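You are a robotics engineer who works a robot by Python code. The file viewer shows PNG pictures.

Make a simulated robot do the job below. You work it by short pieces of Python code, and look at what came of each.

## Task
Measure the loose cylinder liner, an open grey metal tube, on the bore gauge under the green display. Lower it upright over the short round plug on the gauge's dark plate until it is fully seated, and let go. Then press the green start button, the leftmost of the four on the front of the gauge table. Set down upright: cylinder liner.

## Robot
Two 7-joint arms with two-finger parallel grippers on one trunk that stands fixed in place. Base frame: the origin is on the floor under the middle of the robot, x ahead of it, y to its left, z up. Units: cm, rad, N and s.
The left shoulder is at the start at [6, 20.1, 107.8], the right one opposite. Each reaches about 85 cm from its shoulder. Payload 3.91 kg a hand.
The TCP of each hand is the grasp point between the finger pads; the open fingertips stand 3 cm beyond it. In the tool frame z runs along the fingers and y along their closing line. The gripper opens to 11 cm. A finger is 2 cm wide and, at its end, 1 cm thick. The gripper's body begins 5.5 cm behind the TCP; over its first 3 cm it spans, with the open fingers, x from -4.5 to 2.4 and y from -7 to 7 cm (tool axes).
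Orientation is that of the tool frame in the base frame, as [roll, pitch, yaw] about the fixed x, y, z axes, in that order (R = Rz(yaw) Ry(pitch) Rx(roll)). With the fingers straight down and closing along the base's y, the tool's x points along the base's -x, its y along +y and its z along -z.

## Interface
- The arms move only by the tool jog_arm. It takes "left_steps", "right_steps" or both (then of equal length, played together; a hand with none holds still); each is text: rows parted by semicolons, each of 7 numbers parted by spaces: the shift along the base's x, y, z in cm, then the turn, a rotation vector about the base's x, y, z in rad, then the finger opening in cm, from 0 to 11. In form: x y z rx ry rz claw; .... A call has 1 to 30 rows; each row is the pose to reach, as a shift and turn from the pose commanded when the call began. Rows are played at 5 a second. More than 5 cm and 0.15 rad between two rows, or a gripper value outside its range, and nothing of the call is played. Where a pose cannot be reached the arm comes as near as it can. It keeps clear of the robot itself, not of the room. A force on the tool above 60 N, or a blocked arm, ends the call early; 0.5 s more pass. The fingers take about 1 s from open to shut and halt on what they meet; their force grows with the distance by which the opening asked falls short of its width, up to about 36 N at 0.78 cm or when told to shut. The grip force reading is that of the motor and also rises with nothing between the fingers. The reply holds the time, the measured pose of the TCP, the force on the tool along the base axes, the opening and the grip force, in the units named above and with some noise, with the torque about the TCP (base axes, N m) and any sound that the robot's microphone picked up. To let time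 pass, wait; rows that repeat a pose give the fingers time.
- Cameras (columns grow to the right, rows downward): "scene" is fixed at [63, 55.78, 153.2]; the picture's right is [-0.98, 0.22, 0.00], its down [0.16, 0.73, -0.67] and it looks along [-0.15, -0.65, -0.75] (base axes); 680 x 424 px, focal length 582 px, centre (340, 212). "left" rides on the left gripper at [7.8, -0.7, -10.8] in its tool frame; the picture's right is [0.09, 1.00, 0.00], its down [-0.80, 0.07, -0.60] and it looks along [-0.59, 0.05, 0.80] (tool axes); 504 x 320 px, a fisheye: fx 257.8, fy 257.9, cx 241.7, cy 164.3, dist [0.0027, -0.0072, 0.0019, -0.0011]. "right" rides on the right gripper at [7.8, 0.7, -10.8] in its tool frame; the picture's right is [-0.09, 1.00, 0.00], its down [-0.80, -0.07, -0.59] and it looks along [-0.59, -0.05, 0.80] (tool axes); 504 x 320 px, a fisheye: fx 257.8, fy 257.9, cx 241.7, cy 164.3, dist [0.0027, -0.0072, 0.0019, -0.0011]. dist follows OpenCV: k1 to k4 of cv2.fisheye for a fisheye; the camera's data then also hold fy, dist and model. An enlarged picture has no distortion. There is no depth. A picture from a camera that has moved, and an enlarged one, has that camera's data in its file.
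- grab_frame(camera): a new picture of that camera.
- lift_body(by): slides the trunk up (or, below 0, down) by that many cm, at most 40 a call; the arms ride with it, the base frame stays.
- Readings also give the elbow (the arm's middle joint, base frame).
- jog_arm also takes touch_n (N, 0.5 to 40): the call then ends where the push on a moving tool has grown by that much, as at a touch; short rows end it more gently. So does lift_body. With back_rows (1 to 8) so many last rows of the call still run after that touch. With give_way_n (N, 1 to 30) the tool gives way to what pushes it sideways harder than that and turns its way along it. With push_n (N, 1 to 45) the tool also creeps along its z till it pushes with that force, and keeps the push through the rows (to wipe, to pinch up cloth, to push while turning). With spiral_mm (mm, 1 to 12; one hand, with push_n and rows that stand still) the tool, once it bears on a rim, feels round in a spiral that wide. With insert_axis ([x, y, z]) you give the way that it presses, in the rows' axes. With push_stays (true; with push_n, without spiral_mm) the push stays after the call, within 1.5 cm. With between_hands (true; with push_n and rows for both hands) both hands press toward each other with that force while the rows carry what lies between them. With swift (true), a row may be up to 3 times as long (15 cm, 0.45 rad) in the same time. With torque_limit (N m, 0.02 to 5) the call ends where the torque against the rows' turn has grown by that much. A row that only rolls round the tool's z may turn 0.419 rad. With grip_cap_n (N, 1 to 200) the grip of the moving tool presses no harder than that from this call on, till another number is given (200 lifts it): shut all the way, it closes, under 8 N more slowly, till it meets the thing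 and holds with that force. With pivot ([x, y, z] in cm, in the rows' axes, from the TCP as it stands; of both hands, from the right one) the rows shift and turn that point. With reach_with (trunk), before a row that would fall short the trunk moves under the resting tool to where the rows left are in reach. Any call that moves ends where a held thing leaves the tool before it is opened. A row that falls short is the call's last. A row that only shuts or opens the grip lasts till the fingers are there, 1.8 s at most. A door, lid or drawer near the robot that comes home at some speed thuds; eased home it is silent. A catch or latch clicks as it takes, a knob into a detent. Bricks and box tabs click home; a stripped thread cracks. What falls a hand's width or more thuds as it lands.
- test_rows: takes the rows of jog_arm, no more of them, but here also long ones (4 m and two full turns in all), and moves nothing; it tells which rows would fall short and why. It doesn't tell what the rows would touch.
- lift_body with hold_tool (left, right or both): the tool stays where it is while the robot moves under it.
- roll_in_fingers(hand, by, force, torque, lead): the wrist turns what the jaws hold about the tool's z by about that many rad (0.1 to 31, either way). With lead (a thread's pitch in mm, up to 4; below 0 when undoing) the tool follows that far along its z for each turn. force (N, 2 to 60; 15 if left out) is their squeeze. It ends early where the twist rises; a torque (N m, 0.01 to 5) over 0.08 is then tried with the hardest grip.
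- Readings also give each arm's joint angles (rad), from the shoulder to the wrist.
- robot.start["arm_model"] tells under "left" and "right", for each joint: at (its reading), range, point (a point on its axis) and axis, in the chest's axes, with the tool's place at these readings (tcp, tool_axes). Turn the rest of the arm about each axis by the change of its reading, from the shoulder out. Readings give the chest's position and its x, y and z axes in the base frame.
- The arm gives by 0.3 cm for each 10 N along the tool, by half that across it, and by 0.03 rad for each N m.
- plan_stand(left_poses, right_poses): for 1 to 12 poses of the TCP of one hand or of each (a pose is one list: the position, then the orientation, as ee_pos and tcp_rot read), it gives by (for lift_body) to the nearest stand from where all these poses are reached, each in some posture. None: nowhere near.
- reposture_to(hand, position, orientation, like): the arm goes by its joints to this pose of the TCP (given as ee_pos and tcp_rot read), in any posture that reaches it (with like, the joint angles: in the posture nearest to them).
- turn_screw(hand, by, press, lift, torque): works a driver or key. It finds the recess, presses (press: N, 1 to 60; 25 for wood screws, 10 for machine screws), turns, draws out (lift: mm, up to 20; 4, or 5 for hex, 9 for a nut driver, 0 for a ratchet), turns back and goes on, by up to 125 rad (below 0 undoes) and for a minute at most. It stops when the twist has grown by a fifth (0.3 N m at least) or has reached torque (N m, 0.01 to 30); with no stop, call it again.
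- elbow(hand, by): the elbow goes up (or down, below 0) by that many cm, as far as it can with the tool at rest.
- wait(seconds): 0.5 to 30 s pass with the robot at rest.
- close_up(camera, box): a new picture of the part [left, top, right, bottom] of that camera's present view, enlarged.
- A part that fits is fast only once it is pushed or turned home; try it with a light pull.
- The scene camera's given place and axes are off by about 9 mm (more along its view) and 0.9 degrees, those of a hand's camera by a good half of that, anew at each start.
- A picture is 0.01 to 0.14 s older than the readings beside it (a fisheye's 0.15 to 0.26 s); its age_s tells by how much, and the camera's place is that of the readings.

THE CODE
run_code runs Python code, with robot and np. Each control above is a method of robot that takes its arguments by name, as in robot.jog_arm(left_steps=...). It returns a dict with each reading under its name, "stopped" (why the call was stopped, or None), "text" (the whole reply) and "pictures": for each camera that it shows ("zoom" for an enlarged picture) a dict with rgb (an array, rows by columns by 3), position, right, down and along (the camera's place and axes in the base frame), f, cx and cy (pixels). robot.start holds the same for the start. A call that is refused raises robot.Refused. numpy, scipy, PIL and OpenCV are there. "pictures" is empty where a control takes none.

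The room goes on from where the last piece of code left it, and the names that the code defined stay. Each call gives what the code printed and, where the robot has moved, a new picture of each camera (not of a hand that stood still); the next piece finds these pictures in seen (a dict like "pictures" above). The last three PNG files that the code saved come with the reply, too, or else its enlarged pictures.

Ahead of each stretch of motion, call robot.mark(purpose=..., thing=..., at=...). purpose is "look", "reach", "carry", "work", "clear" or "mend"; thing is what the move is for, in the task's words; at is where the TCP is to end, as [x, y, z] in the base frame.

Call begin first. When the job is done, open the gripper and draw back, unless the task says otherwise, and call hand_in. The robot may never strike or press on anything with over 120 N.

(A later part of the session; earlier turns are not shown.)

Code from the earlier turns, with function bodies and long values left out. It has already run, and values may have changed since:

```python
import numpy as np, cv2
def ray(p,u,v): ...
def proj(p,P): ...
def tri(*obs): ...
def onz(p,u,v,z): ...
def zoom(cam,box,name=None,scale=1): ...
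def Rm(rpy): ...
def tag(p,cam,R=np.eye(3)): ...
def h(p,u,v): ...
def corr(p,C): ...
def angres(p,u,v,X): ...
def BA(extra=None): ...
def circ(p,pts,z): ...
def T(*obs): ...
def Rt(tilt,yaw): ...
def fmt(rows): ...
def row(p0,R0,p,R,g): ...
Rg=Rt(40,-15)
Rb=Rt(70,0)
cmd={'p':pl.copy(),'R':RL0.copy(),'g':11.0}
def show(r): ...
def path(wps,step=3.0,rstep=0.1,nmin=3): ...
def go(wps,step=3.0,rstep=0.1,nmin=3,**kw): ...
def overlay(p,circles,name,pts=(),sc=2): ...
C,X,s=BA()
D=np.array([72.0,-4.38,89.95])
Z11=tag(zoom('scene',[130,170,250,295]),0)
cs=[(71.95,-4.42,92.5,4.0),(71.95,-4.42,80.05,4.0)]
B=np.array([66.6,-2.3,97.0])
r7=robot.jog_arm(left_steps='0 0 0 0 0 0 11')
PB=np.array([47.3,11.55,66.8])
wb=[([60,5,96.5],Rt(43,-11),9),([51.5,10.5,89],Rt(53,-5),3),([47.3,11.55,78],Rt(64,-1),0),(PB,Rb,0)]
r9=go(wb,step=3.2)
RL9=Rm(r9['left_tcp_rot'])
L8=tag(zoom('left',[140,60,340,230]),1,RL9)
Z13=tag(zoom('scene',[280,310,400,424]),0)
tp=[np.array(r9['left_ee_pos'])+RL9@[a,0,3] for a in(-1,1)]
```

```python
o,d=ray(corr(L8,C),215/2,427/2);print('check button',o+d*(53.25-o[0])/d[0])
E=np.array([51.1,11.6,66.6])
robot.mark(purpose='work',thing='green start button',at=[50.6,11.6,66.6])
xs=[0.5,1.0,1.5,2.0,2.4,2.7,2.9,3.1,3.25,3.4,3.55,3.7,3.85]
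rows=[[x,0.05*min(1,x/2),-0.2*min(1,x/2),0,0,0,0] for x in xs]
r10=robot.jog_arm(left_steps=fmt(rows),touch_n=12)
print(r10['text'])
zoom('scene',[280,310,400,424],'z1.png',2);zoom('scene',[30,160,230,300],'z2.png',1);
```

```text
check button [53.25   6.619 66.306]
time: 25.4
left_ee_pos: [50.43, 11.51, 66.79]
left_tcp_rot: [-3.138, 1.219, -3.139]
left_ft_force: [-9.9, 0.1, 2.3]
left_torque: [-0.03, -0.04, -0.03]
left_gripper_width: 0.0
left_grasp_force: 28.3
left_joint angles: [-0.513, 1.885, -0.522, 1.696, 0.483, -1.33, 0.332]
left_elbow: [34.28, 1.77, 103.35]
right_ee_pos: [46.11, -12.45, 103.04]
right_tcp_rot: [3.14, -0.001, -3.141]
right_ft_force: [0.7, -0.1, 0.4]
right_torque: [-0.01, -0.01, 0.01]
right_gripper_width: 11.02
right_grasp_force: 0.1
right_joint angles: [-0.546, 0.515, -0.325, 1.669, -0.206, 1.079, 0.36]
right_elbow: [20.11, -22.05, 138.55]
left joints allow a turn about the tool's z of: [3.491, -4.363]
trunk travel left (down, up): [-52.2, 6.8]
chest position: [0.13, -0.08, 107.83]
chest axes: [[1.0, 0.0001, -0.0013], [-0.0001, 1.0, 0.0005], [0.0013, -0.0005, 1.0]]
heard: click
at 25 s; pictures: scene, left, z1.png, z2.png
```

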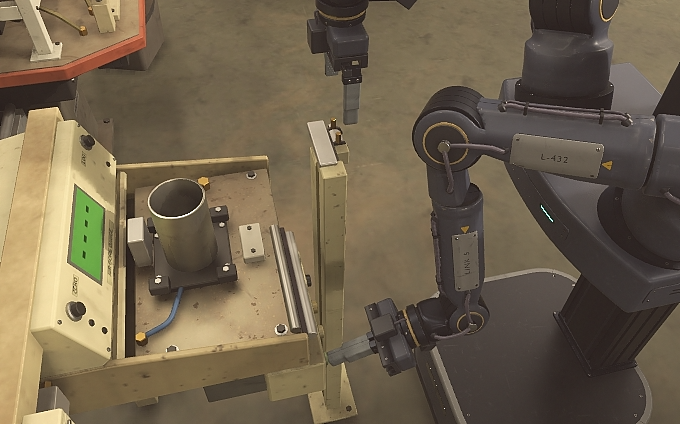

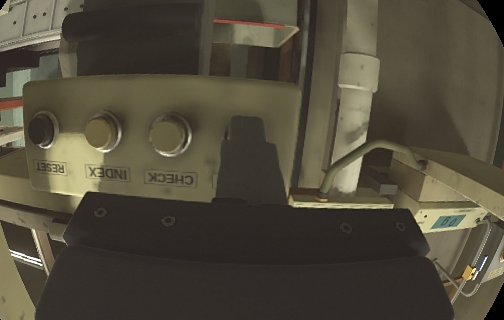

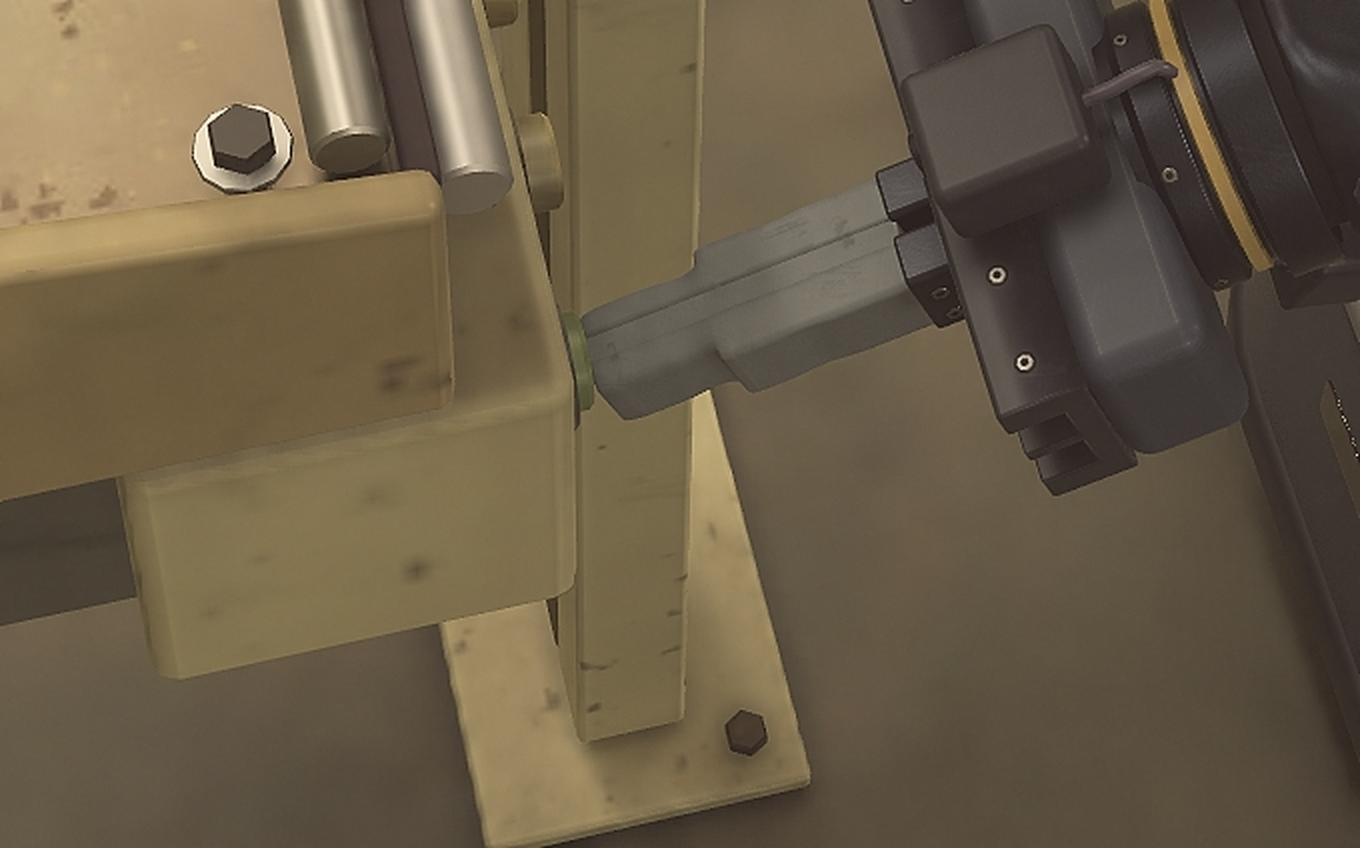

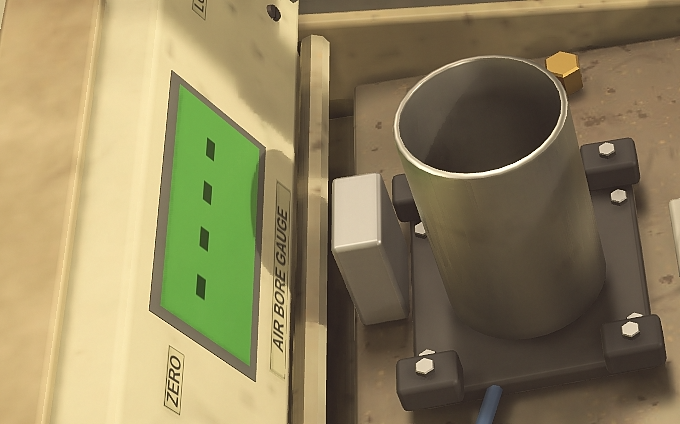

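```python
cmd['p']=PB+[3.85,0.05,-0.2];cmd['R']=Rb;cmd['g']=0
F=np.array([42.5,13.0,73.0])
robot.mark(purpose='clear',thing='green start button',at=list(F))
r11=go([([47.5,11.6,67.0],Rb,0),(F,Rb,11)],step=1.9)
print(r11['text'][-200:])
zoom('scene',[30,160,230,300],'z2.png',2);
```

```text
stopped None
time 28.2
left_ee_pos [42.46, 12.73, 73.1]
left_tcp_rot [3.137, 1.223, 3.135]
left_ft_force [-0.3, -0.2, -0.1]
left_torque [-0.02, 0.0, 0.0]
left_gripper_width 11.0
left_grasp_force 0.1
left_joint angles [-0.611, 1.806, -0.449, 2.075, 0.532, -1.583, 0.431]
left_elbow [33.01, -0.34, 106.52]
rn about the tool's z of: [1.396, -4.363]
trunk travel left (down, up): [-52.2, 6.8]
chest position: [0.21, -0.11, 107.59]
chest axes: [[1.0, 0.0, -0.0019], [0.0, 1.0, 0.0004], [0.0019, -0.0004, 1.0]]
at 28 s; pictures: scene, left, z2.png
```

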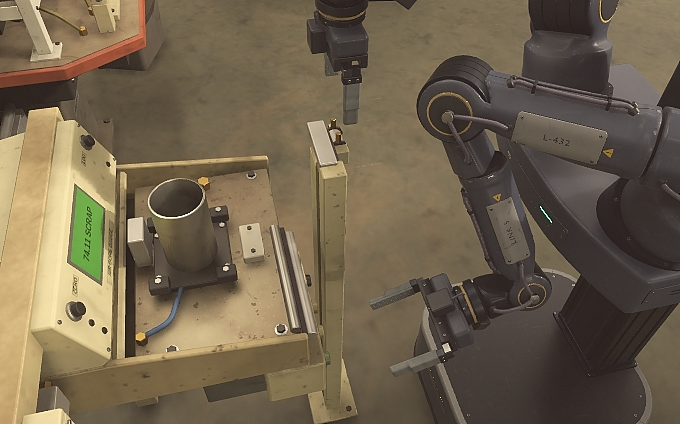

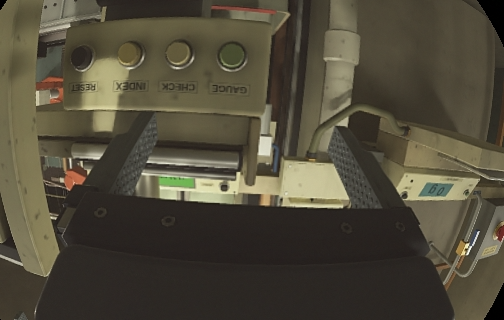

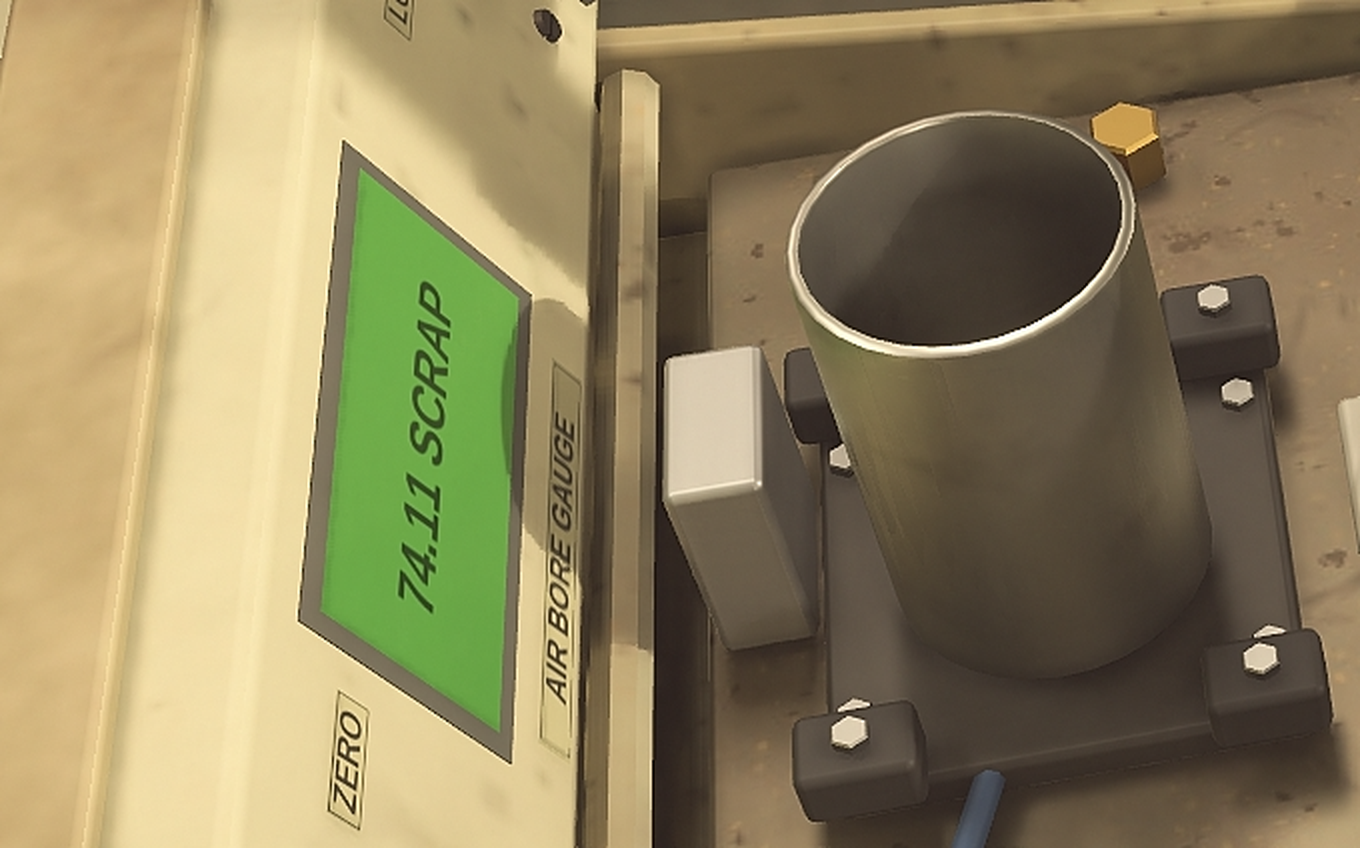

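Request:
hand_in()

```text
Handed in.
```

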